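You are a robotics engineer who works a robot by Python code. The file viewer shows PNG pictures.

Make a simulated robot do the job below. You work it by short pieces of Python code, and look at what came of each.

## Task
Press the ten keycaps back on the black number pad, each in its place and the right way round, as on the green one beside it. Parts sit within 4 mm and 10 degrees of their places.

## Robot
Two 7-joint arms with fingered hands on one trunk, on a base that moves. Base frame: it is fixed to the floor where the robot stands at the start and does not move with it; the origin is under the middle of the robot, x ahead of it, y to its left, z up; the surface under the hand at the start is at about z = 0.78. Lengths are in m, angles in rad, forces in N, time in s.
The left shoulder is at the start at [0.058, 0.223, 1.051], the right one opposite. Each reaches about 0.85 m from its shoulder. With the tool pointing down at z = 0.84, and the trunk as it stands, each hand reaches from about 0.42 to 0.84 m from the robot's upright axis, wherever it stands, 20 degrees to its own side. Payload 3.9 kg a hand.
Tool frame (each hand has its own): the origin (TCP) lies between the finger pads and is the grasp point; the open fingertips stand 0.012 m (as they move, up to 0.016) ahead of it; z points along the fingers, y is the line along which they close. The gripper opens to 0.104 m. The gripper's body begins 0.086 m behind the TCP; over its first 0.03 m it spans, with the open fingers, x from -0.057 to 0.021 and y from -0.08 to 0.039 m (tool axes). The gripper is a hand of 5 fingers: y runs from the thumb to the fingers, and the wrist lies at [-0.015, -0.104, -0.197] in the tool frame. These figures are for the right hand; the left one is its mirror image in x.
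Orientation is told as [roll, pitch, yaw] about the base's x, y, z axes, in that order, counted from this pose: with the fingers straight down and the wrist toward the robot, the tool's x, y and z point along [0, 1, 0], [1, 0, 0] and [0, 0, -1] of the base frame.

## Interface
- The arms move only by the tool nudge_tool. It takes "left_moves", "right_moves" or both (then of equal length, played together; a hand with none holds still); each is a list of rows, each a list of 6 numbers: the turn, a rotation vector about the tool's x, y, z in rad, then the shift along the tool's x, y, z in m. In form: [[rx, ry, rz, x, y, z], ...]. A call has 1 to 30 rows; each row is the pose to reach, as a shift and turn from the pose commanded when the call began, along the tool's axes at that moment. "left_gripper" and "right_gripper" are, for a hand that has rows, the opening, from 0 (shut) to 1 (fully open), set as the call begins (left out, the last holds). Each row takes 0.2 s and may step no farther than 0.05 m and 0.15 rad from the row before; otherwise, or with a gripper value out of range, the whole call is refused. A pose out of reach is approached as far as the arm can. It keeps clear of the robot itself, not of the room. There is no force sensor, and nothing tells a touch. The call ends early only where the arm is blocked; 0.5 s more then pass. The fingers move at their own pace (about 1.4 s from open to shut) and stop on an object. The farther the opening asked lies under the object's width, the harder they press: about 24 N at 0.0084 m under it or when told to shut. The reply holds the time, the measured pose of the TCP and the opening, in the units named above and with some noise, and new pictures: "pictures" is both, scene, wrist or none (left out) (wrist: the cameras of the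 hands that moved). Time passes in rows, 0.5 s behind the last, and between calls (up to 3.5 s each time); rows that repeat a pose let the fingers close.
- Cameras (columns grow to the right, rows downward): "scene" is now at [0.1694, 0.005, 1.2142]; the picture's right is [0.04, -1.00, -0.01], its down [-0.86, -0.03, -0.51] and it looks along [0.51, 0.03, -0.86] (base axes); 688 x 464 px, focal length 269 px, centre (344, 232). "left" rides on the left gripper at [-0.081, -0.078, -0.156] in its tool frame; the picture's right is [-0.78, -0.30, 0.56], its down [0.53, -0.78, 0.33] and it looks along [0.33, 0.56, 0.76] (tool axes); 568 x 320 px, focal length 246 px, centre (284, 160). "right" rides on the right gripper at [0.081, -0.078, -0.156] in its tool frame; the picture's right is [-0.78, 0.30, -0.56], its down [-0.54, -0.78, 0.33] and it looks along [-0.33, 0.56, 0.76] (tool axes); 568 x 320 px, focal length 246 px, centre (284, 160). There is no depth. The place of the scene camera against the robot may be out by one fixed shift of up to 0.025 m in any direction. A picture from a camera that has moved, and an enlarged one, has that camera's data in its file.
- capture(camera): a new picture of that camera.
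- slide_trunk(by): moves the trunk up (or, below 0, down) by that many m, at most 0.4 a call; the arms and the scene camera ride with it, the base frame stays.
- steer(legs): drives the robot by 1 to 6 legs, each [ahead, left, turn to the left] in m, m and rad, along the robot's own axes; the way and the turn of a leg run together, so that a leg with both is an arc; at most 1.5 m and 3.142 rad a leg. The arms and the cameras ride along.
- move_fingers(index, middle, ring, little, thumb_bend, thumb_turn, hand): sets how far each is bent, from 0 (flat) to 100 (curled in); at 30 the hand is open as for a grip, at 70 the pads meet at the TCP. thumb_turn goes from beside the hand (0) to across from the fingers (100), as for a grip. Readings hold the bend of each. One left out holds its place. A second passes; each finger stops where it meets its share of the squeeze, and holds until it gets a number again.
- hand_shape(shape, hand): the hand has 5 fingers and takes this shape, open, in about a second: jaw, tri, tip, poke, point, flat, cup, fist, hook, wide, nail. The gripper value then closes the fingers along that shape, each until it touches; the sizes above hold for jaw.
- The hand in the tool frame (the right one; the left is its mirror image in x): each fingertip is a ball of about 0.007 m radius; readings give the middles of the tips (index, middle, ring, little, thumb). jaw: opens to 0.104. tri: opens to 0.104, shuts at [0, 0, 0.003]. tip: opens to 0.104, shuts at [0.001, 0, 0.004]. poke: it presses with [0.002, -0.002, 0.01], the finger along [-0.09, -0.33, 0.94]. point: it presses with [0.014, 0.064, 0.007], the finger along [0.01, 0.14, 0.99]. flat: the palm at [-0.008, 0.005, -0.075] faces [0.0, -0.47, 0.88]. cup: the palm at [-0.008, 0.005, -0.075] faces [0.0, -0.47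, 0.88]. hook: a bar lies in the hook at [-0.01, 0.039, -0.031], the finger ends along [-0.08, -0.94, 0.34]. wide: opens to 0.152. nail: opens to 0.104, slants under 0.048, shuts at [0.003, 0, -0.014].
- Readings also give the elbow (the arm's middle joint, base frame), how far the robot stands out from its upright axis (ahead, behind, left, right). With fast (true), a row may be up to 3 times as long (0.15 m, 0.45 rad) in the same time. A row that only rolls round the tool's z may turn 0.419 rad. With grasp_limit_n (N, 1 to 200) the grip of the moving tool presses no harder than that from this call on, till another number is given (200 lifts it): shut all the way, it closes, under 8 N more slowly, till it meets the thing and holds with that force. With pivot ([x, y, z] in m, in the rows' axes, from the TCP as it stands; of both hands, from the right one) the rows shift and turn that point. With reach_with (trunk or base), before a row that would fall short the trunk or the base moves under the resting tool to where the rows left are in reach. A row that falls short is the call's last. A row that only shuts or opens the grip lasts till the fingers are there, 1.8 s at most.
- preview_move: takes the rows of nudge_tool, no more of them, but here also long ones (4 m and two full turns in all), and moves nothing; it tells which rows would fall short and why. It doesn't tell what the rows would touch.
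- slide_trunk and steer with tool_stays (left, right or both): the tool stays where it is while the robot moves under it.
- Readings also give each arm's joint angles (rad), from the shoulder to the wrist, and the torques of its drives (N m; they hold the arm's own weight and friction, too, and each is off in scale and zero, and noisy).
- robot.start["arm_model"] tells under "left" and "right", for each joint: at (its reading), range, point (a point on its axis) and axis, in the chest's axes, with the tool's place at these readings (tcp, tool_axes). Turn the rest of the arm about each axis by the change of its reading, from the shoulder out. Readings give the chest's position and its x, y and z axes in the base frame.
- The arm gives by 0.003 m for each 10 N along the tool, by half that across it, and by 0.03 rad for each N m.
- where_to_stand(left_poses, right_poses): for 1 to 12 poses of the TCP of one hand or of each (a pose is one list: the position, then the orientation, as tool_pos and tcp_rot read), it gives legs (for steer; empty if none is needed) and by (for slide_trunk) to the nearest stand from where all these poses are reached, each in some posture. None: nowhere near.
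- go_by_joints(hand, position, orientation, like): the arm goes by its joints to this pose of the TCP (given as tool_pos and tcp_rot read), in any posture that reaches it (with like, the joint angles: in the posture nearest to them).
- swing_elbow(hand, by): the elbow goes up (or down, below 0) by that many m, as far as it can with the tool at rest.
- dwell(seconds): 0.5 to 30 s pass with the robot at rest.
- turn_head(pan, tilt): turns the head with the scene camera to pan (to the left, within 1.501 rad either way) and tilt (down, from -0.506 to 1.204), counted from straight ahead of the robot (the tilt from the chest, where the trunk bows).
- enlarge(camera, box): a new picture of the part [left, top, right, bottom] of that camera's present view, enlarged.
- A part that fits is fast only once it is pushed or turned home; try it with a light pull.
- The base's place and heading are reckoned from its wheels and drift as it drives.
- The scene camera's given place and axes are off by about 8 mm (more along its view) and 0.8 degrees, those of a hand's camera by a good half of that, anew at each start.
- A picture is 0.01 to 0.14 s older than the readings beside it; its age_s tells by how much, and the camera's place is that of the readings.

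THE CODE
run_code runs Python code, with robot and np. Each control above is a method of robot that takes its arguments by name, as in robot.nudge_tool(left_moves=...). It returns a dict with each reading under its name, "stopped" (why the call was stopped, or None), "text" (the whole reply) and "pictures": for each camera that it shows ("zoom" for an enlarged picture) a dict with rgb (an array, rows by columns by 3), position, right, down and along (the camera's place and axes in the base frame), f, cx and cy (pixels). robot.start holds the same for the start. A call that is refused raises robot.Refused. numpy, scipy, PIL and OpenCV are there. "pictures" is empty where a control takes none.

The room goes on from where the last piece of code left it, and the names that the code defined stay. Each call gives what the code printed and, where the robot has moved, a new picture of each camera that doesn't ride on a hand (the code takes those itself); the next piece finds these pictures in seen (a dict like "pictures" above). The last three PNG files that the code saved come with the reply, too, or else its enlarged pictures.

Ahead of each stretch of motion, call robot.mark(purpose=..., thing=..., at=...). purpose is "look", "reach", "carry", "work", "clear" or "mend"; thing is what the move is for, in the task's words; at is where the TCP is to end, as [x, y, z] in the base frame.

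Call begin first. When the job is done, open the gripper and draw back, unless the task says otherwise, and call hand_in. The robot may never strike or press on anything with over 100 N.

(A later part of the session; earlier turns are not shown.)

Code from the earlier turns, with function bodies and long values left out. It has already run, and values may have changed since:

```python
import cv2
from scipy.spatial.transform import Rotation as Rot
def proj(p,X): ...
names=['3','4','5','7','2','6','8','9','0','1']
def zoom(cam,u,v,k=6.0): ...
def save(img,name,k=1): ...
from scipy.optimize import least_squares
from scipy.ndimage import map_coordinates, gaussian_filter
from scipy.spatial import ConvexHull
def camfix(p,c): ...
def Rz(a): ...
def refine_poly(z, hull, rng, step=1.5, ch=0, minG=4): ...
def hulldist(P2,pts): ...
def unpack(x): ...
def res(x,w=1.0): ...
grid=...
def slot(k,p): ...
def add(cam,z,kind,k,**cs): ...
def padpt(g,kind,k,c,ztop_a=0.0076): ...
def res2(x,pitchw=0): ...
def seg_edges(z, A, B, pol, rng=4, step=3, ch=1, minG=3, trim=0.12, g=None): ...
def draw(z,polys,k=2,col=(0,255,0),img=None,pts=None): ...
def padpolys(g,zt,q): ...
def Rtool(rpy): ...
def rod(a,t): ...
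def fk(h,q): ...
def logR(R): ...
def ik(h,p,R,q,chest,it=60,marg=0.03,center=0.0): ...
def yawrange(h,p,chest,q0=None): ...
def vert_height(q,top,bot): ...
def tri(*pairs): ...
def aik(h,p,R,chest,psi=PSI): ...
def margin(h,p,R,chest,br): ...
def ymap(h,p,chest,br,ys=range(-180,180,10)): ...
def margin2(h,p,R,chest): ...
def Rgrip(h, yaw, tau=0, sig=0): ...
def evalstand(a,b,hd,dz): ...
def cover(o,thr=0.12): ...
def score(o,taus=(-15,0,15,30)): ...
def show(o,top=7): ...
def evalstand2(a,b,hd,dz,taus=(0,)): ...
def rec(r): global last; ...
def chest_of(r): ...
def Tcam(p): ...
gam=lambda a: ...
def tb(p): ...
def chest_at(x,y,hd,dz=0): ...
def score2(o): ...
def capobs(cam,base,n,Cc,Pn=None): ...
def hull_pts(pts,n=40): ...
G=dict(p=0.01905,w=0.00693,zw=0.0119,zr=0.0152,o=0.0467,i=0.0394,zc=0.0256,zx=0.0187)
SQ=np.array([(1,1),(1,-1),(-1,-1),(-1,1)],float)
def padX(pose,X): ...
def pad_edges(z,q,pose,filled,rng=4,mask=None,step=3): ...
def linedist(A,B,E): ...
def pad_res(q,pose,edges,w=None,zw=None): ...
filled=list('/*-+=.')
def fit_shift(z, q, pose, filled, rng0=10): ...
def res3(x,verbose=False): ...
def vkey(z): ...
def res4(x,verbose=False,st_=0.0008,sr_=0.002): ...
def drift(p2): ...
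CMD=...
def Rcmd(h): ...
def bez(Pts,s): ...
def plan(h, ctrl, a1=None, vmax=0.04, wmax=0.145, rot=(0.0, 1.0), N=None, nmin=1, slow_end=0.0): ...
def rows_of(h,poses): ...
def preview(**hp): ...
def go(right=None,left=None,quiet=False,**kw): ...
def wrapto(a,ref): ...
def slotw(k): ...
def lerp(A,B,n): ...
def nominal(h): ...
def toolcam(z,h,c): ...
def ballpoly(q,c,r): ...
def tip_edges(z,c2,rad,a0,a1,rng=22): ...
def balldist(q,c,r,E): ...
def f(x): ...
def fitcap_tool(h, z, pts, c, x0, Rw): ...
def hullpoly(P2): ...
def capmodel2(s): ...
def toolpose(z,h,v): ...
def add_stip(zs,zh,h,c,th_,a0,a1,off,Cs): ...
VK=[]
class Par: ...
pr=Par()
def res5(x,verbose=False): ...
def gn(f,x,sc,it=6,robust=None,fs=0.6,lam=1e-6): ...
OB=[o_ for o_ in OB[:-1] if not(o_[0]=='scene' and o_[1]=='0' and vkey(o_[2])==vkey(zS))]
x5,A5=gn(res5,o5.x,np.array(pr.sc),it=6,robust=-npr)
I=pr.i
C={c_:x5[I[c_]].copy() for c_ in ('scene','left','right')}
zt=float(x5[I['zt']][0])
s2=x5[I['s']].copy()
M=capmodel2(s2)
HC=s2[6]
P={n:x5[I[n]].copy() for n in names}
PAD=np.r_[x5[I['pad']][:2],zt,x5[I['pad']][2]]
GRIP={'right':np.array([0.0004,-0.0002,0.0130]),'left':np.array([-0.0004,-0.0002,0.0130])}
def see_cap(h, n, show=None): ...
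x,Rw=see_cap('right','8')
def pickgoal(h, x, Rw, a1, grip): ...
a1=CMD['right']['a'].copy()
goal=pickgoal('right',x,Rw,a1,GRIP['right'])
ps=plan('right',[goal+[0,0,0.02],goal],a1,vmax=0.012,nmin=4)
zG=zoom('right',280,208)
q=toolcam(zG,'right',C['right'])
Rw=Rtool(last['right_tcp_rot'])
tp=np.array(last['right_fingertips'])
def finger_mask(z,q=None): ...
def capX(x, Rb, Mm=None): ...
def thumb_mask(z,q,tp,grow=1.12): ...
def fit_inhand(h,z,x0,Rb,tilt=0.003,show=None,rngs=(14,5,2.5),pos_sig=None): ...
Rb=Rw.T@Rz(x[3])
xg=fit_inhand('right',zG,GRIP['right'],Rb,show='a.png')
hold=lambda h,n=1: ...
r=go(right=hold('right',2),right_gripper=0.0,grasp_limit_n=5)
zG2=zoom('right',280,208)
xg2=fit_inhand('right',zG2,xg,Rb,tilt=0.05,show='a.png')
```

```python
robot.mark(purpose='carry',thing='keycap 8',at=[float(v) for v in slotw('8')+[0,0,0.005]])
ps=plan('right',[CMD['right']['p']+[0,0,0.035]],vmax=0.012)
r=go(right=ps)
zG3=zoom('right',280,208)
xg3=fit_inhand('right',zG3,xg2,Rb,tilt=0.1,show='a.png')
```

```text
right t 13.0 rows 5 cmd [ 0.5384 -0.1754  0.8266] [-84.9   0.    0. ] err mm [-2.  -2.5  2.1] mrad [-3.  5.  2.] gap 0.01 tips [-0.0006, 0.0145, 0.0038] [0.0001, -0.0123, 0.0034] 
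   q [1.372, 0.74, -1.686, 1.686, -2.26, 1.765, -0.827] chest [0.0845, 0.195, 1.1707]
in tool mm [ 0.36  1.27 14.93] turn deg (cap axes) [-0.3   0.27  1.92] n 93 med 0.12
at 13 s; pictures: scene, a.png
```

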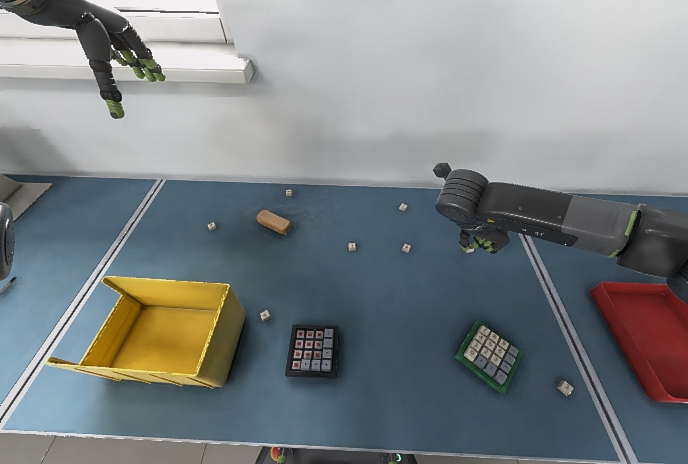

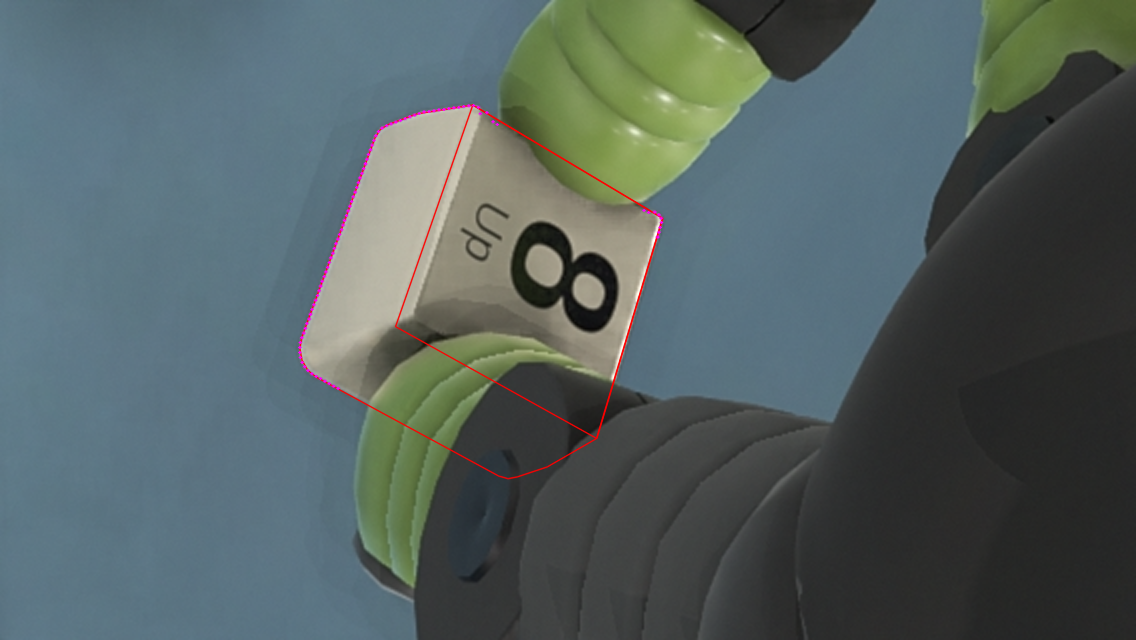

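```python
r=rec(robot.dwell(seconds=1.0)); print(r['time_s'],r['right_finger_gap'],r['right_fingertips'],r['right_tool_pos'],r['right_tcp_rot'])
zG4=zoom('right',280,208)
xg4=fit_inhand('right',zG4,xg3,Rb,tilt=0.1,show='a.png',rngs=(4,2.5))
def legend_shift(za,zb_,q,x,Rb):
    U=proj(q,capX(x,Rb,np.c_[SQ*[0.006,0.0035],np.full(4,HC)])); m=np.zeros(za['rgb'].shape[:2],np.uint8); cv2.fillConvexPoly(m,np.round(U).astype(np.int32),255)
    a=cv2.cvtColor(za['rgb'],cv2.COLOR_RGB2GRAY).astype(np.float32); b=cv2.cvtColor(zb_['rgb'],cv2.COLOR_RGB2GRAY).astype(np.float32)
    cc,W=cv2.findTransformECC(a,b,np.eye(2,3,dtype=np.float32),cv2.MOTION_TRANSLATION,(3,100,1e-6),m,3); return W[:,2],cc
q=toolcam(zG4,'right',C['right'])
print(legend_shift(zG2,zG3,q,xg3,Rb),legend_shift(zG3,zG4,q,xg3,Rb))
```

```text
14.0 0.01 [[-0.0006, 0.0145, 0.0038], [-0.008, -0.0023, -0.0562], [-0.025, -0.0056, -0.0647], [-0.0369, -0.0061, -0.0693], [0.0001, -0.0123, 0.0034]] [0.5361, -0.1772, 0.8286] [-0.005, -0.003, -1.478]
in tool mm [ 0.35  1.28 14.95] turn deg (cap axes) [-0.28  0.27  1.92] n 93 med 0.12
(array([-1.5016, -0.5335], dtype=float32), 0.9959103230858966) (array([0.0015, 0.001 ], dtype=float32), 0.9998997454414682)
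at 14 s; pictures: scene, a.png
```

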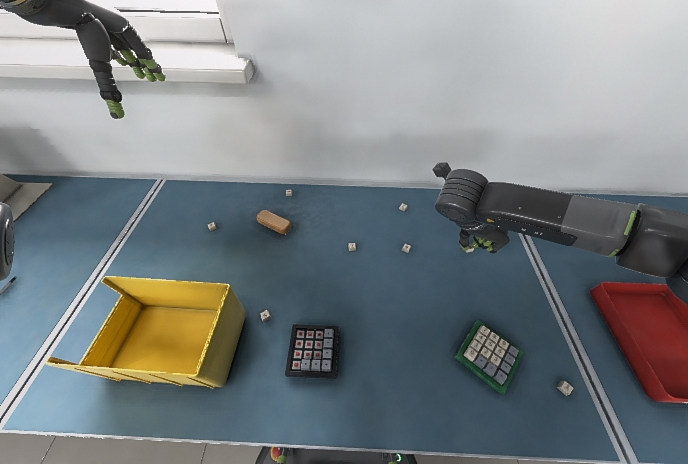

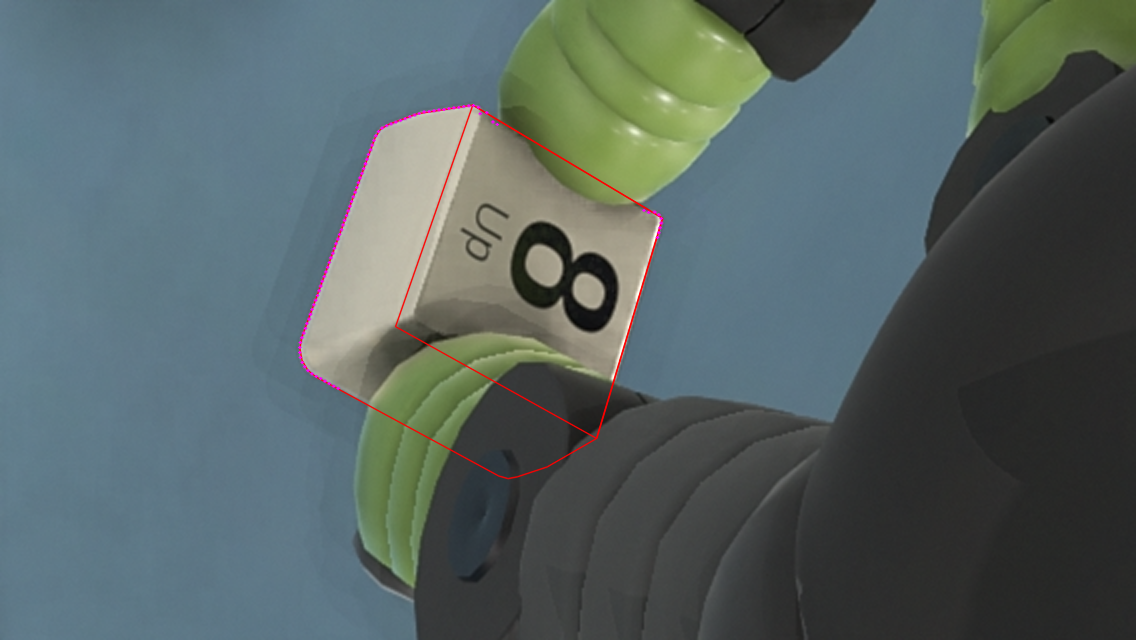

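```python
HELD=dict(h='right',n='8',p=xg4[:3].copy(),R=Rb@Rot.from_rotvec(xg4[3:]).as_matrix(),z=zG4)
def place_angles(h,Rct,yaw_ref,tau=0,sig=0):
    # hand yaw that brings the held cap's 'up' onto the pad's 'up'
    up=Rgrip(h,0,tau,sig)@Rct[:,0]; return np.array([wrapto(PAD[3]-np.arctan2(up[1],up[0]),yaw_ref),tau,sig])
aP=place_angles('right',HELD['R'],1.4); print(np.degrees(aP))
def over(k,hh): return padX(PAD,np.r_[slot(k,G['p']),hh])
tg=over('8',0.036)-Rgrip('right',*aP)@HELD['p']
p0=CMD['right']['p']
ps=plan('right',[p0+[0,0.03,0.05],tg+[0.03,-0.08,0.06],tg],aP,rot=(0,0.93)); print(len(ps),tg)
t=preview(right=ps); print(t)
if t.startswith('every row'):
    r=go(right=ps)
    Rr=robot.capture(camera='right')['pictures']['right']; save(Rr['rgb'],'a.png',2)
    zA=zoom('right',275,215,3); save(zA['rgb'],'b.png',2)
    zS=zoom('scene',314,345); save(zS['rgb'],'c.png',1.5)
```

```text
[79.1991  0.      0.    ]
22 [0.3862 0.2065 0.8313]
every row is in reach
right fingertips at the last pose, as now bent (base frame): [[0.386, 0.22, 0.829], [0.391, 0.203, 0.89], [0.407, 0.196, 0.897], [0.419, 0.193, 0.903], [0.381, 0.194, 0.83]]
right t 19.5 rows 22 cmd [0.3862 0.2065 0.8313] [79.2  0.   0. ] err mm [-1.  -1.3  0.1] mrad [ 1.  8. -4.] gap 0.0097 tips [-0.0006, 0.0145, 0.0038] [0.0009, -0.0113, 0.0028] 
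   q [1.613, 0.349, -2.065, 2.103, -2.149, 0.541, -2.653] chest [0.085, 0.1971, 1.1697]
at 20 s; pictures: scene, a.png, b.png, c.png
```

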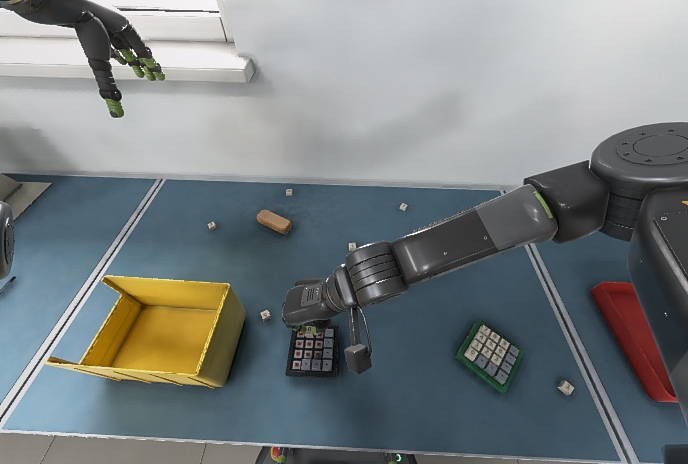

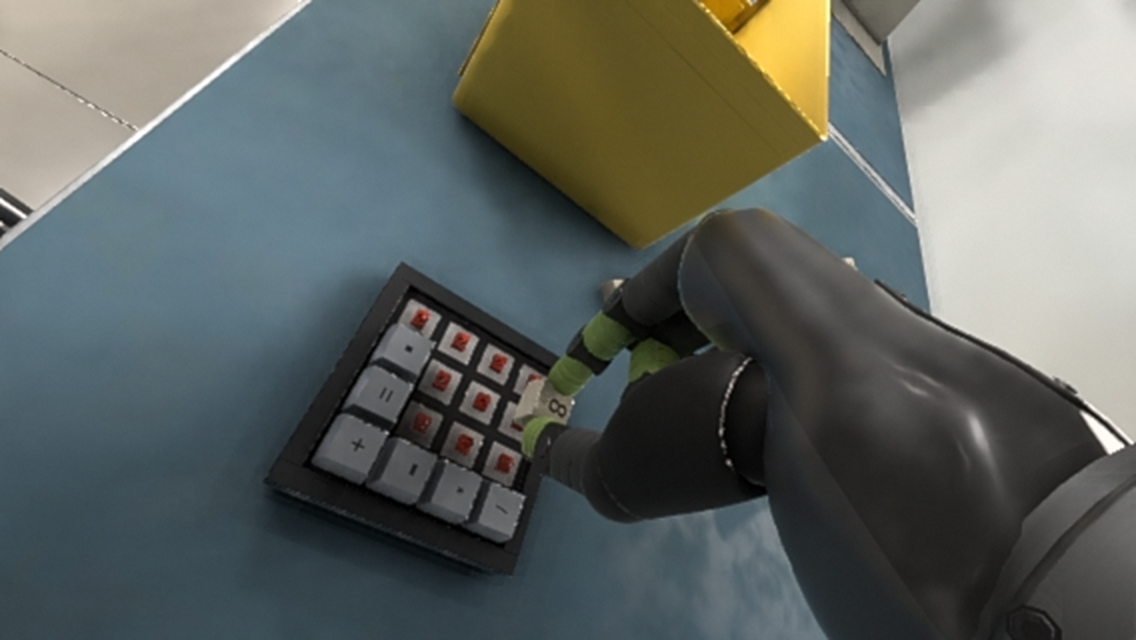

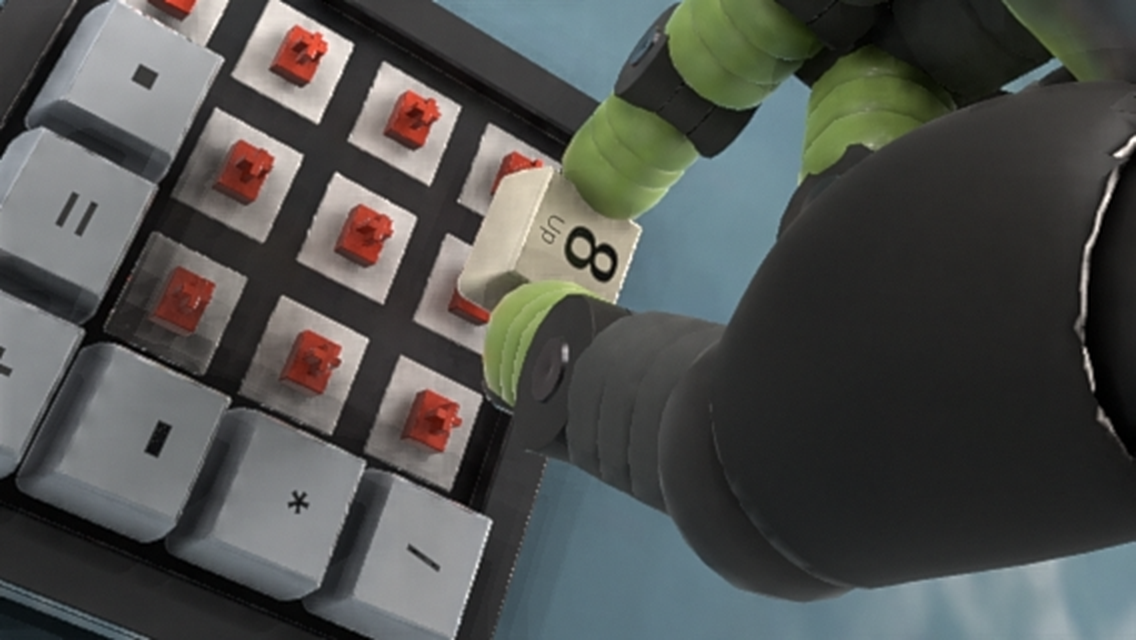

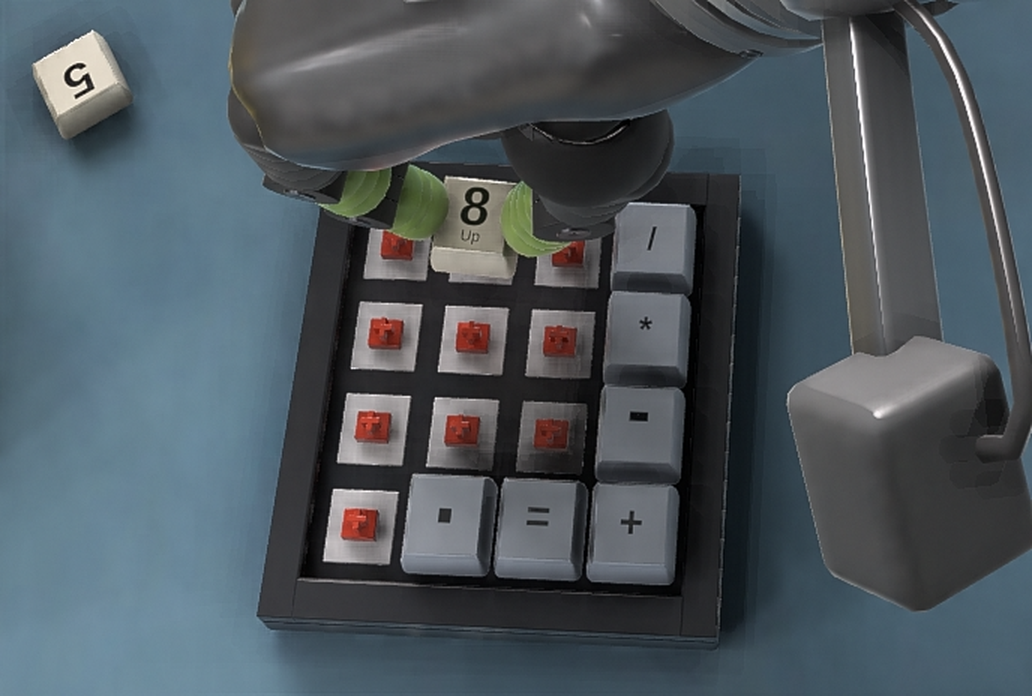

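```python
NP=160; EXT=0.008
gx,gy=np.meshgrid((np.arange(NP)+.5)/NP*2-1,(np.arange(NP)+.5)/NP*2-1)
TG=np.stack([-gy*EXT,-gx*EXT,np.zeros_like(gx)],-1).reshape(-1,3)   # picture up = cap's up
def rectify(z,q,p,R,hh):
    U=proj(q,(TG+[0,0,hh])@R.T+p)-0.5
    gimg=cv2.cvtColor(z['rgb'],cv2.COLOR_RGB2GRAY).astype(np.float32)
    return map_coordinates(gimg,[U[:,1],U[:,0]],order=3,mode='nearest').reshape(NP,NP).astype(np.float32)
def ink(a):
    bg=cv2.GaussianBlur(cv2.morphologyEx(a,cv2.MORPH_CLOSE,np.ones((23,23),np.uint8)),(0,0),3); return np.clip(1-a/np.maximum(bg,1),0,1).astype(np.float32)
CM=np.zeros((NP,NP),np.uint8); CM[18:-18,26:-26]=255
def ecc(a,b,mask=CM,mode=cv2.MOTION_TRANSLATION):
    cc,W=cv2.findTransformECC(cv2.GaussianBlur(a,(0,0),1.5)*(mask>0),cv2.GaussianBlur(b,(0,0),1.5)*(mask>0),np.eye(2,3,dtype=np.float32),mode,(3,200,1e-6),None,5); return W,cc
V5=x5[pr.i['V']].reshape(-1,6); dr=x5[pr.i['dr']]
def obs_q_pose(o_):
    cam,n,z,pts,sd=o_; q=camfix(z,C[cam]+V5[VK.index(vkey(z))]); p=np.r_[P[n][:2],zt]; R=Rz(P[n][2])
    if not sd: p=(p-[0.4,0.1,0])@Rz(dr[2]).T+[0.4+dr[0],0.1+dr[1],0]; R=Rz(dr[2])@R
    # re-centre on this picture's own outline
    d=least_squares(lambda d:hulldist(proj(q,M@R.T+p)+d,pts),[0,0],loss='soft_l1',f_scale=0.2).x; q['cx']+=d[0]; q['cy']+=d[1]
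    return z,q,p,R
tiles=[];hs=[]
for n in '890765':
    L=[obs_q_pose(o_) for o_ in OB if o_[1]==n]; res_=[np.linalg.norm(np.cross(*(proj(q,p+[[.01,0,.01],[0,.01,.01]])-proj(q,p+[0,0,.01])))) for z,q,p,R in L]
    b=int(np.argmax(res_)); A_=[];B_=[]
    ref=ink(rectify(*L[b],0.010)); tiles.append(np.hstack([rectify(*l,0.010) for l in L[:7]]+[np.zeros((NP,NP))]*(7-len(L[:7]))))
    def slope(l): 
        d=l[3].T@(l[1]['position']-l[2]); return d[:2]/d[2]
    for j,l in enumerate(L):
        if j==b: continue
        try: W,cc=ecc(ref,ink(rectify(*l,0.010)))
        except Exception: continue
        s_=np.array([-W[1,2],-W[0,2]])*2*EXT/NP; A_+=list(-(slope(l)-slope(L[b]))); B_+=list(s_)
    A_=np.array(A_);B_=np.array(B_); dh=A_@B_/(A_@A_); print(n,'legend height',(0.010+dh)*1000,'rms mm',(B_-dh*A_).std()*1000,np.abs(A_).max())
save(np.vstack(tiles).clip(0,255).astype(np.uint8),'a.png')
```

```text
8 legend height 10.495709089927386 rms mm 0.026684606550619286 1.1710351442257187
9 legend height 10.398429875141204 rms mm 0.03916906364652186 0.9712833693212204
0 legend height 10.405554195053693 rms mm 0.03195573678336109 0.9045241599623426
7 legend height 10.447695460034414 rms mm 0.03275117456526409 0.666195280064076
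6 legend height 10.527423937849619 rms mm 0.01884711572001784 0.43690269586114566
5 legend height 10.381820879281044 rms mm 0.013545220969395543 0.8020277137658584
at 20 s; pictures: a.png
```

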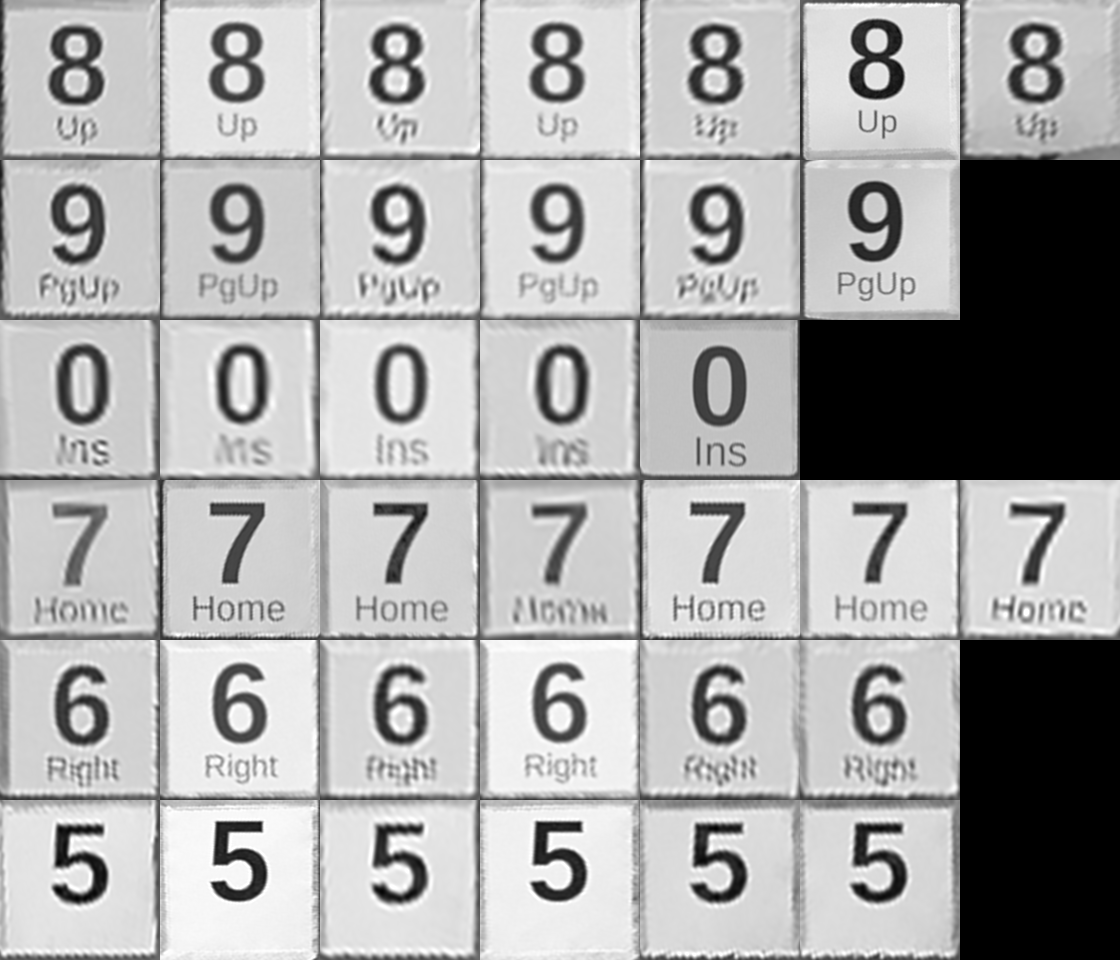

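```python
HL=0.01045
TEX={}
for n in names:
    L=[obs_q_pose(o_) for o_ in OB if o_[1]==n]; res_=[np.linalg.norm(np.cross(*(proj(q,p+[[.01,0,.01],[0,.01,.01]])-proj(q,p+[0,0,.01])))) for z,q,p,R in L]
    TEX[n]=ink(rectify(*L[int(np.argmax(res_))],HL))
def withz(q,z):
    q=dict(q); q['f'],q['cx'],q['cy']=z['f'],z['cx'],z['cy']; return q
def pad_zooms(cam,q):
    if cam=='scene':
        u,v=proj(q,over('5',0.015)+Rz(PAD[3])@[-0.0095,-0.0095,0]); return [zoom('scene',u,v)]
    U=proj(q,np.array([over(k,h_) for k in grid for h_ in (0.012,0.027)])); lo=U.min(0)-9; hi=U.max(0)+9
    nx=int(np.ceil((hi[0]-lo[0]-20)/75)); ny=int(np.ceil((hi[1]-lo[1]-20)/34))
    return [zoom(cam,u,v) for u in np.linspace(lo[0]+47,hi[0]-47,max(nx,1)) for v in np.linspace(lo[1]+26,hi[1]-26,max(ny,1))]
def mosaic(zs):
    # one big picture from zooms of the same view
    f=zs[0]['f']; H,W=zs[0]['rgb'].shape[:2]
    if len(zs)==1: return zs[0]
    cx=max(z['cx']*f/z['f'] for z in zs); cy=max(z['cy']*f/z['f'] for z in zs)
    Wm=int(max(cx-z['cx']*f/z['f'] for z in zs)+W); Hm=int(max(cy-z['cy']*f/z['f'] for z in zs)+H)
    acc=np.zeros((Hm,Wm,3)); ws=np.zeros((Hm,Wm))+1e-9
    w0=np.minimum.outer(np.minimum(np.arange(H),np.arange(H)[::-1]),np.minimum(np.arange(W),np.arange(W)[::-1])).astype(np.float32)**2
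    for z in zs:
        k=f/z['f']; A=np.array([[k,0,cx-z['cx']*k+0.5*k-0.5],[0,k,cy-z['cy']*k+0.5*k-0.5]])
        w=cv2.warpAffine(w0,A,(Wm,Hm)); acc+=cv2.warpAffine(z['rgb'].astype(np.float32),A,(Wm,Hm),flags=cv2.INTER_LANCZOS4)*w[...,None]; ws+=w
    z=dict(zs[0]); z.update(rgb=np.clip(acc/ws[...,None],0,255).astype(np.uint8),cx=cx,cy=cy); return z
def held_mask(z,q,capw_=None):
    m=finger_mask(z).astype(np.uint8)
    if capw_ is not None: cv2.fillConvexPoly(m,np.round(hullpoly(proj(q,capw_))).astype(np.int32),1)
    return cv2.dilate(m,np.ones((9,9)))>0
def coarse_red(z,q):
    # shift that lays the model's red stems on the picture's
    im=z['rgb'].astype(int); red=((im[...,0]-im[...,1]>45)&(im[...,0]-im[...,2]>45)).astype(np.float32); m=np.zeros_like(red)
    for k in names:
        if k not in filled: cv2.fillConvexPoly(m,np.round(hullpoly(proj(q,padX(PAD,np.vstack([np.c_[slot(k,G['p'])+SQ*[.0028,.0034],np.full(4,h_)] for h_ in (.0122,.0155)]))))).astype(np.int32),1)
    R_=45 if z['rgb'].shape!=(464,688,3) else 18
    cc=cv2.matchTemplate(np.pad(red,R_),m,cv2.TM_CCORR); j=np.unravel_index(cc.argmax(),cc.shape); return np.array([j[1]-R_,j[0]-R_],float)
def padview(cam,mask_cap=None,show=None):
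    base=robot.capture(camera=cam)['pictures'][cam]; z=mosaic(pad_zooms(cam,camfix(base,C[cam]))); q0=camfix(z,C[cam])
    d=coarse_red(z,q0); dist=(over('5',.015)-q0['position'])@q0['along']; v=np.r_[-d*dist/z['f'],0,0,0,0]
    sg=np.array([.003]*3+[.003]*3) if cam!='scene' else np.array([.001]*3+[.001]*3)
    for rng in (8,4,2.5):
        q=camfix(q0,v); mask=held_mask(z,q,mask_cap); ed=pad_edges(z,q,PAD,filled,rng,mask=mask)
        f=lambda v:np.r_[pad_res(camfix(q0,v),PAD,ed)*0.6,v/sg]
        v,A=gn(f,v,[.001]*3+[.003]*3,it=5,robust=-6,fs=0.15)
    r_=f(v)[:-6]/0.6; print(cam,'pad view: n',len(r_),'med',np.median(np.abs(r_)).round(2),'corr',(v*1000).round(1))
    q=camfix(q0,v)
    if show: save(draw(z,[],k=1,pts=np.vstack([e[2] for e in ed])),show)
    return z,q
capw_=(M@HELD['R'].T+HELD['p'])@Rtool(last['right_tcp_rot']).T+last['right_tool_pos']
zH,qH=padview('right',capw_,'a.png'); zS,qS=padview('scene',capw_,'b.png')
def tool_from(q,h):
    qt=toolcam(q,h,C[h]); Rc=np.stack([q['right'],q['down'],q['along']],1); Rm=np.stack([qt['right'],qt['down'],qt['along']],1); Rt=Rc@Rm.T
    return q['position']-Rt@qt['position'],Rt
pT,RT=tool_from(qH,'right'); print('tool',pT,'reading',last['right_tool_pos'],'rot vs reading',Rot.from_matrix(RT@Rtool(last['right_tcp_rot']).T).as_rotvec())
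# heights of the grey legends
for k in '/*-+=.':
    hh=0.026
    for it in range(3):
        a=ink(rectify(zH,qH,over(k,0),Rz(PAD[3]),hh)); b=ink(rectify(zS,qS,over(k,0),Rz(PAD[3]),hh)); W,cc=ecc(a,b)
        sl=lambda q:(lambda d:d[:2]/d[2])(Rz(PAD[3]).T@(q['position']-over(k,hh))); A_=-(sl(qS)-sl(qH)); s_=np.array([-W[1,2],-W[0,2]])*2*EXT/NP; dh=A_@s_/(A_@A_); hh+=dh
    print(k,round(hh*1000,2),'miss mm',np.linalg.norm(s_-dh*A_).round(5)*1000,round(cc,3))
```

```text
right pad view: n 887 med 0.17 corr [ 0.1 -0.3 -2.   0.8 -2.2 -0.5]
scene pad view: n 380 med 0.12 corr [ 0.   0.2  0.1 -0.1 -0.  -0.2]
tool [0.3831 0.205  0.833 ] reading [0.3852, 0.2052, 0.8314] rot vs reading [ 0.0006  0.0008 -0.0007]
/ 26.59 miss mm 0.060000000000000005 0.988
* 26.9 miss mm 0.0 0.995
- 26.92 miss mm 0.08 0.997
+ 26.59 miss mm 0.1 0.997
= 26.36 miss mm 0.08 0.997
. 26.46 miss mm 0.060000000000000005 0.942
at 20 s; pictures: a.png, b.png
```

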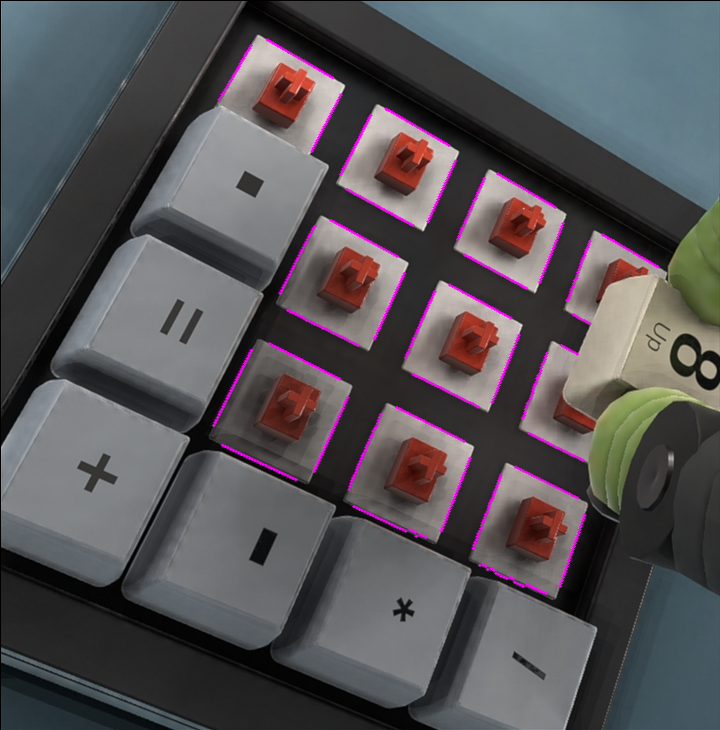

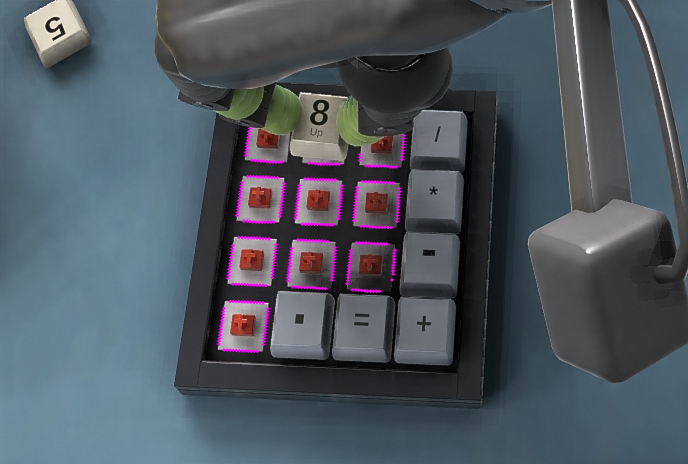

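```python
G['zl']=0.0266; G['zb']=G['zl']-HL; G['zc']=G['zb']+HC
def patch_pts(ij): return np.c_[-((ij[:,1]+.5)/NP*2-1)*EXT,-((ij[:,0]+.5)/NP*2-1)*EXT]
def legend_obs(z,q,n,p,R,mode=cv2.MOTION_AFFINE,search=30,hh=None,extra=None):
    hh=HL if hh is None else hh
    U=proj(q,(TG+[0,0,hh])@R.T+p); Hh,Ww=z['rgb'].shape[:2]
    fm=finger_mask(z) if extra is None else (finger_mask(z)|extra)
    T=TEX[n]*(CM>0); sup=(cv2.dilate((cv2.GaussianBlur(T,(0,0),1)>0.12).astype(np.uint8),np.ones((15,15)))>0)
    b=ink(rectify(z,q,p,R,hh)); bad=fm[np.clip(U[:,1].astype(int),0,Hh-1),np.clip(U[:,0].astype(int),0,Ww-1)].reshape(NP,NP)|((U[:,0]<0)|(U[:,0]>=Ww)|(U[:,1]<0)|(U[:,1]>=Hh)).reshape(NP,NP)
    b=b*~bad; ys,xs=np.nonzero(sup); y0,y1,x0,x1=ys.min(),ys.max()+1,xs.min(),xs.max()+1
    Tb=cv2.GaussianBlur(T,(0,0),1.2); bb=cv2.GaussianBlur(b,(0,0),1.0)
    cc=cv2.matchTemplate(np.pad(bb,search)[y0:y1+2*search,x0:x1+2*search],Tb[y0:y1,x0:x1],cv2.TM_CCOEFF_NORMED); j=np.unravel_index(cc.argmax(),cc.shape)
    W=np.array([[1,0,j[1]-search],[0,1,j[0]-search]],np.float32)
    m=(cv2.warpAffine(sup.astype(np.uint8),W,(NP,NP))>0)&~bad
    c2,W=cv2.findTransformECC(Tb,bb,W,mode,(3,200,1e-6),m.astype(np.uint8)*255,3)
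    ys,xs=np.nonzero(T>0.2); c=np.array([xs.mean(),ys.mean()]); sx,sy=xs.std(),ys.std()
    ij=c+np.array([[sx,sy],[sx,-sy],[-sx,-sy],[-sx,sy]]); ij2=ij@W[:,:2].T+W[:,2]
    return np.c_[patch_pts(ij),np.full(4,hh)],proj(q,np.c_[patch_pts(ij2),np.full(4,hh)]@R.T+p),c2
def sil_edges(z,q,p,R,rng,mask):
    # outline against any background: strongest colour step near the predicted outline, inside must be beige
    im=gaussian_filter(z['rgb'].astype(float),(0.7,0.7,0)); hp=hullpoly(proj(q,M@R.T+p)); c=hp.mean(0); out=[]; ts=np.arange(-rng,rng+.01,.25)
    for A,B in zip(hp,np.roll(hp,-1,0)):
        L=np.linalg.norm(B-A); t=(B-A)/L; nn=np.array([t[1],-t[0]]); nn*=np.sign(nn@(A-c))
        for s_ in np.arange(min(L/2,1.5),L,3.0):
            pp=A+t*s_+ts[:,None]*nn-0.5
            if pp.min()<5 or pp[:,0].max()>im.shape[1]-6 or pp[:,1].max()>im.shape[0]-6: continue
            if mask[int(pp[len(ts)//2,1]),int(pp[len(ts)//2,0])]: continue
            pr_=np.stack([map_coordinates(im[...,k],[pp[:,1],pp[:,0]],order=1) for k in range(3)],1); d=np.linalg.norm(gaussian_filter(np.gradient(pr_,ts,axis=0),(2,0)),axis=1); i=d.argmax()
            if i<1 or i>len(ts)-2 or d[i]<15: continue
            a=im[int(round(pp[i,1]-3*nn[1])),int(round(pp[i,0]-3*nn[0]))]; b=im[int(round(pp[i,1]+3*nn[1])),int(round(pp[i,0]+3*nn[0]))]
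            if not(a[0]-a[2]>0 and abs(a[0]-a[1])<25 and a[0]>70): continue
            out.append(pp[i]+0.5)
    return np.array(out).reshape(-1,2)
def fit_cap(views,n,p,R,show=None,sig_p=0.002,sig_r=0.05,sil=True):
    p0,R0_=p.copy(),R.copy()
    for it,rng in enumerate((None,3,2)):
        LO_=[];SE=[]
        for z,q,mask in views:
            try: lo=legend_obs(z,q,n,p,R,mode=cv2.MOTION_EUCLIDEAN if it==0 else cv2.MOTION_AFFINE,search=40 if it==0 else 12)
            except Exception as e: lo=None
            LO_.append(lo if lo is not None and lo[2]>0.8 else None)
            SE.append(sil_edges(z,q,p,R,rng,mask) if rng and sil else np.zeros((0,2)))
        def f(x):
            Rx=R0_@Rot.from_rotvec(x[3:]).as_matrix(); px=p0+x[:3]; out=[]
            for (z,q,mask),lo,E in zip(views,LO_,SE):
                if lo: out.append((proj(q,lo[0]@Rx.T+px)-lo[1]).ravel()*4)
                if len(E): out.append(hulldist(proj(q,M@Rx.T+px),E)*0.7)
            return np.concatenate(out+[x[:3]/sig_p,x[3:]/(sig_r if it else 0.01)*[1,1,0.3]])
        x,A=gn(f,np.r_[p-p0,Rot.from_matrix(R0_.T@R).as_rotvec()],[.001]*3+[.02]*3,it=6,robust=-6,fs=0.5)
        p=p0+x[:3]; R=R0_@Rot.from_rotvec(x[3:]).as_matrix()
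    print('  legend cc',[lo and round(lo[2],3) for lo in LO_],'px err',[lo and np.abs(proj(v[1],lo[0]@R.T+p)-lo[1]).max().round(2) for v,lo in zip(views,LO_)],'edges',[len(E) for E in SE])
    if show:
        ims=[]
        for (z,q,mask),E in zip(views,SE):
            U=proj(q,M@R.T+p); k=400/(np.ptp(U,axis=0).max()*1.7); im=draw(z,[hullpoly(U)],k=k,col=(255,0,0),pts=E); c=U.mean(0)*k
            ims.append(np.pad(im,((250,250),(250,250),(0,0)))[int(c[1]):int(c[1])+500,int(c[0]):int(c[0])+500])
        save(np.hstack(ims),show)
    return p,R
def rel(k,p,R):
    Rp=Rz(PAD[3]); e=Rp.T@(p-over(k,G['zb'])); a=Rot.from_matrix(Rp.T@R).as_rotvec()
    print('  cap',k,'vs seat (up,left,high) mm',(e*1000).round(2),'turn deg',np.degrees(a).round(2)); return e,a
def handview(h,q):
    z=zoom(h,280,208); qt=toolcam(z,h,C[h]); return z,withz(q,z),finger_mask(z)|thumb_mask(z,qt,np.array(last[h+'_fingertips']))
vH=handview('right',qH); vS=(zS,qS,finger_mask(zS))
pc0,Rc0=pT+RT@HELD['p'],RT@HELD['R']; print('as held before:'); rel('8',pc0,Rc0)
print('hand only'); rel('8',*fit_cap([vH],'8',pc0,Rc0))
print('both'); pc,Rc=fit_cap([vH,vS],'8',pc0,Rc0,show='a.png'); rel('8',pc,Rc); print('in tool',RT.T@(pc-pT))
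k='5'; polys=[proj(qH,padX(PAD,np.c_[slot(k,G['p'])+SQ*[.0028,.0034],np.full(4,h_)])) for h_ in (.0122,.0155)]+[proj(qH,padX(PAD,np.c_[slot(k,G['p'])+SQ*w_,np.full(4,.019)])) for w_ in ([.002,.0006],[.0006,.002])]
c=proj(qH,over(k,.016))*6; save(draw(zH,polys,k=6)[int(c[1])-300:int(c[1])+300,int(c[0])-300:int(c[0])+300],'b.png')
```

```text
as held before:
  cap 8 vs seat (up,left,high) mm [-2.96 -1.96 21.58] turn deg [-0.45  1.08 -0.28]
hand only
  legend cc [0.995] px err [np.float64(0.09)] edges [64]
  cap 8 vs seat (up,left,high) mm [-3.85 -2.04 21.83] turn deg [-1.32  1.07 -3.47]
both
  legend cc [0.995, 0.994] px err [np.float64(0.08), np.float64(0.05)] edges [65, 38]
  cap 8 vs seat (up,left,high) mm [-3.75 -1.92 21.59] turn deg [-1.28  1.2  -3.44]
in tool [0.0011 0.0013 0.0149]
at 20 s; pictures: a.png, b.png
```

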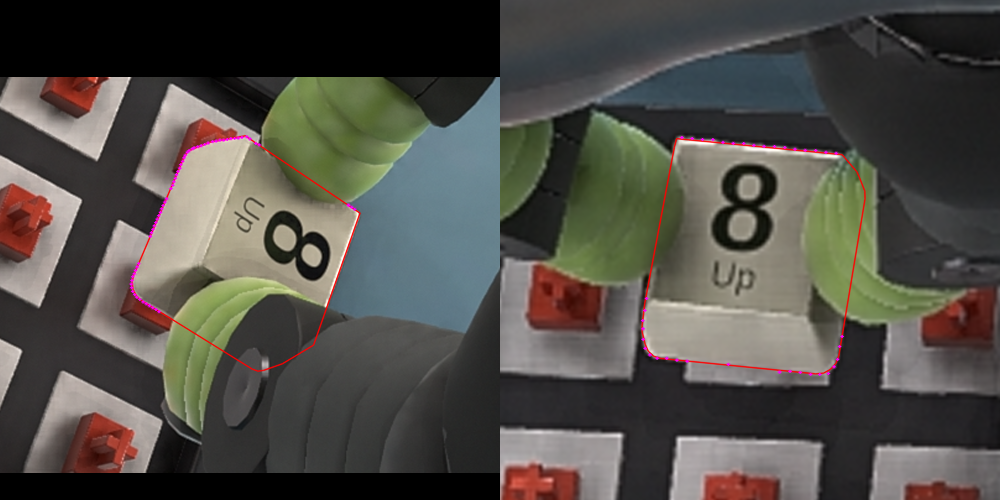

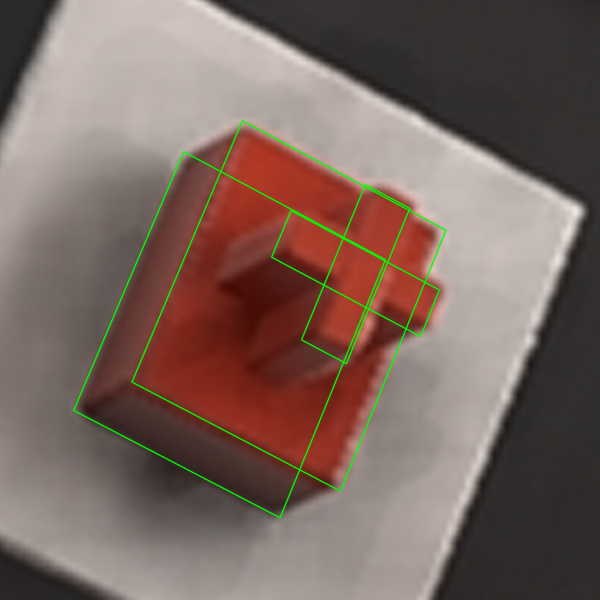

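```python
def angles_of(h,R,a0):
    o=least_squares(lambda a:Rot.from_matrix(Rgrip(h,*a).T@R).as_rotvec(),a0); return o.x
def correction(h,k,pc,Rc,pT,high,tilt=1.0,off=(0,0)):
    # commanded pose that brings the held cap over its seat, `high` above it
    w=Rot.from_matrix(Rz(PAD[3])@Rc.T).as_rotvec()*[tilt,tilt,1]; dR=Rot.from_rotvec(w).as_matrix()
    tgt=over(k,G['zb']+high)+Rz(PAD[3])@[off[0],off[1],0]; pT2=tgt+dR@(pT-pc)
    return CMD[h]['p']+pT2-pT,angles_of(h,dR@Rcmd(h),CMD[h]['a'])
def measure(h,n,scene=True,show='a.png'):
    global zH,qH,zS,qS,pT,RT,pc,Rc
    capw_=(M@HELD['R'].T+HELD['p'])@Rtool(last[h+'_tcp_rot']).T+last[h+'_tool_pos']
    zH,qH=padview(h,capw_); pT,RT=tool_from(qH,h); views=[handview(h,qH)]
    if scene:
        zS,qS=padview('scene',capw_); views.append((zS,qS,finger_mask(zS)))
    pc,Rc=fit_cap(views,n,pT+RT@HELD['p'],RT@HELD['R'],show=show); e,a=rel(n,pc,Rc)
    HELD['p']=RT.T@(pc-pT); HELD['R']=RT.T@Rc
    print('  in tool',(HELD['p']*1000).round(2),'tool-cmd mm',((pT-CMD[h]['p'])*1000).round(2),'tool-reading',((pT-last[h+'_tool_pos'])*1000).round(2))
    return e,a
HELD['p']=RT.T@(pc-pT); HELD['R']=RT.T@Rc; print(((pT-CMD['right']['p'])*1000).round(2))
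gp,ga=correction('right','8',pc,Rc,pT,0.005); print(gp-CMD['right']['p'],np.degrees(ga))
r=go(right=plan('right',[gp+[0,0,0.008],gp],ga,vmax=0.008,rot=(0,0.7),nmin=4))
e,a=measure('right','8'); print(r['right_joint torques'])
```

```text
[-3.11 -1.48  1.72]
[ 0.0037  0.0011 -0.0166] [82.6232  1.198   1.2779]
right t 20.7 rows 4 cmd [0.3899 0.2075 0.8147] [82.6  1.2  1.3] err mm [-3.3  0.3  0.1] mrad [-5.  8.  2.] gap 0.0072 tips [0.0009, 0.0126, 0.0042] [0.0007, -0.0134, 0.0042] 
   q [1.593, 0.332, -2.103, 2.058, -2.154, 0.475, -2.735] chest [0.085, 0.197, 1.1697]
right pad view: n 767 med 0.17 corr [-0.5  1.1 -0.5  0.9 -2.   0.6]
scene pad view: n 357 med 0.12 corr [ 0.   0.2  0.2 -0.1 -0.1 -0.2]
  legend cc [0.995, 0.994] px err [np.float64(0.09), np.float64(0.05)] edges [75, 45]
  cap 8 vs seat (up,left,high) mm [-0.99 -0.37  4.21] turn deg [-0.8   0.18  4.02]
  in tool [ 1.32  0.7  15.3 ] tool-cmd mm [-3.86 -1.05  1.32] tool-reading [-0.56 -1.31  1.24]
[15.25, -0.58, 5.11, 2.15, -0.29, -0.76, 0.12]
at 21 s; pictures: scene, a.png
```

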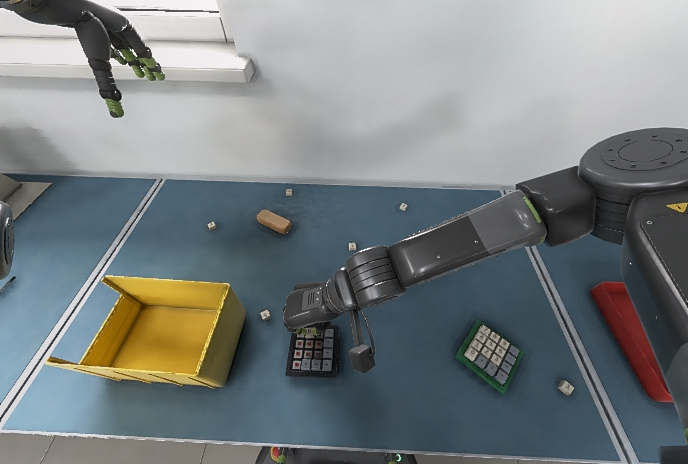

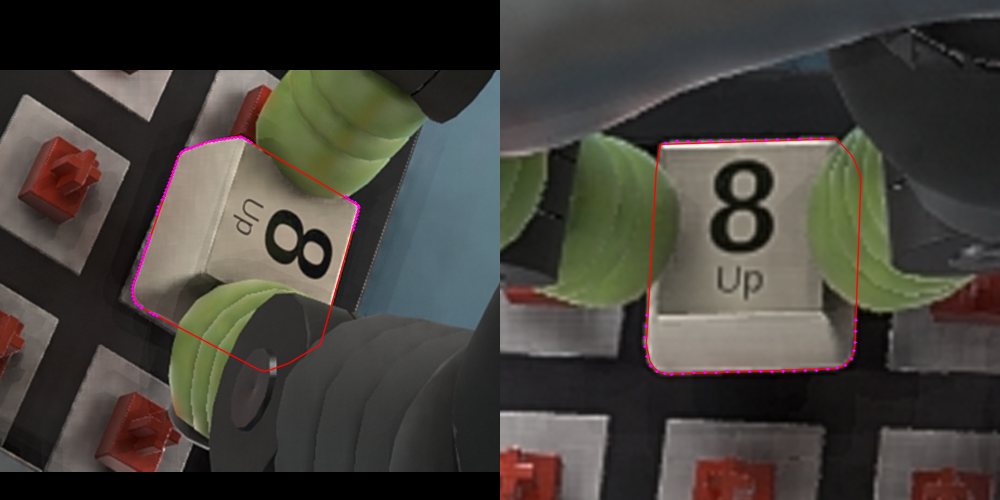

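```python
gp,ga=correction('right','8',pc,Rc,pT,0.0025,tilt=0); print(gp-CMD['right']['p'],np.degrees(ga))
p0=CMD['right']['p']; mid=np.r_[gp[:2],p0[2]]
r=go(right=[((p0+mid)/2,(CMD['right']['a']+ga)/2),(mid,ga),(gp,ga)])
e,a=measure('right','8'); print(r['right_joint torques'],r['right_bend'])
```

```text
[ 0.001   0.0001 -0.0017] [78.6016  1.198   1.2779]
right t 21.5 rows 3 cmd [0.3909 0.2077 0.813 ] [78.6  1.2  1.3] err mm [-2.2 -0.5  1.2] mrad [-4.  8.  1.] gap 0.0072 tips [0.0009, 0.0126, 0.0042] [0.0007, -0.0134, 0.0042] 
   q [1.538, 0.356, -2.054, 2.077, -2.246, 0.553, -2.637] chest [0.085, 0.1971, 1.1697]
right pad view: n 894 med 0.23 corr [-0.1  0.6 -0.8 -0.8 -0.9 -0.8]
scene pad view: n 363 med 0.13 corr [ 0.1  0.2  0.2 -0.1 -0.1 -0.3]
  legend cc [0.995, 0.994] px err [np.float64(0.1), np.float64(0.11)] edges [81, 45]
  cap 8 vs seat (up,left,high) mm [0.08 0.4  3.22] turn deg [-0.86 -0.02 -0.03]
  in tool [ 1.33  0.65 15.24] tool-cmd mm [-3.73 -0.62  1.98] tool-reading [-1.57 -0.13  0.79]
[14.8, 0.17, 4.9, 2.5, -0.23, -0.82, 0.0] [64.0, 100.0, 100.0, 100.0, 68.0, 100.0]
at 22 s; pictures: scene, a.png
```

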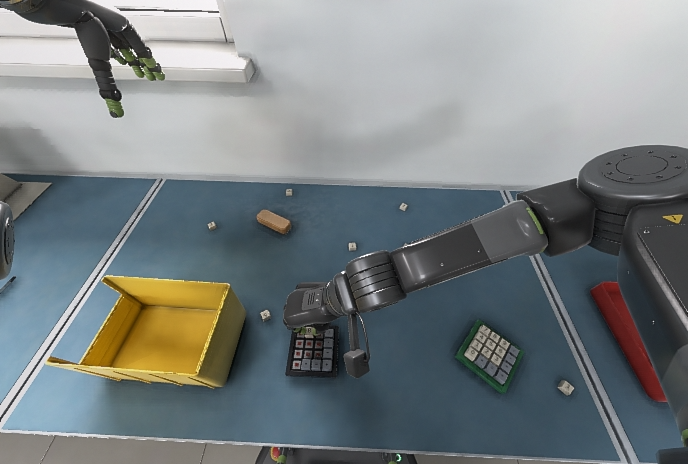

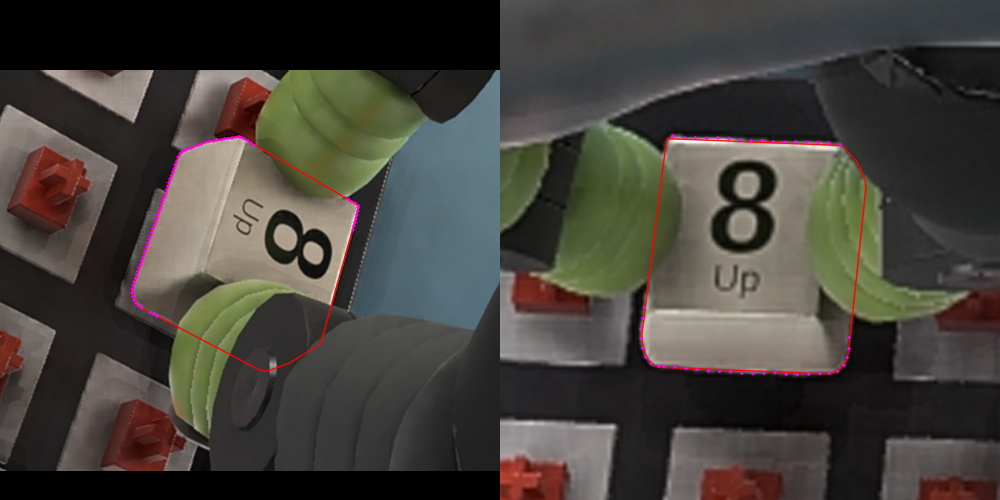

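```python
robot.mark(purpose='work',thing='keycap 8',at=[float(v) for v in over('8',G['zb']+0.015)])
gp,ga=correction('right','8',pc,Rc,pT,-0.001,tilt=0); ga=CMD['right']['a']; print(gp-CMD['right']['p'])
p0=CMD['right']['p']; mid=np.r_[gp[:2],p0[2]-0.001]
r=go(right=[(mid,ga),((mid+gp)/2,ga),(gp,ga)])
e,a=measure('right','8'); print(r['right_joint torques'],r['right_bend'])
```

```text
[-0.0001 -0.0004 -0.0042]
right t 22.4 rows 3 cmd [0.3907 0.2073 0.8088] [78.6  1.2  1.3] err mm [-3.4  0.5  2.8] mrad [-4.  6.  1.] gap 0.0074 tips [0.0009, 0.0126, 0.0042] [-0.0003, -0.012, 0.0031] 
   q [1.525, 0.36, -2.058, 2.073, -2.258, 0.55, -2.639] chest [0.0849, 0.1971, 1.1697]
right pad view: n 782 med 0.18 corr [ 0.8  1.4 -1.   0.8 -2.3 -0.7]
scene pad view: n 354 med 0.12 corr [-0.   0.2  0.2 -0.  -0.1 -0.3]
  legend cc [0.996, 0.994] px err [np.float64(0.11), np.float64(0.02)] edges [84, 40]
  cap 8 vs seat (up,left,high) mm [-0.18 -0.39 -0.84] turn deg [-0.73  0.02  0.21]
  in tool [ 1.17  0.99 15.26] tool-cmd mm [-4.19 -1.29  2.15] tool-reading [-0.77 -1.78 -0.67]
[14.3, 0.31, 4.35, 2.12, -0.24, -0.43, 0.07] [64.0, 100.0, 100.0, 100.0, 68.0, 100.0]
at 22 s; pictures: scene, a.png
```

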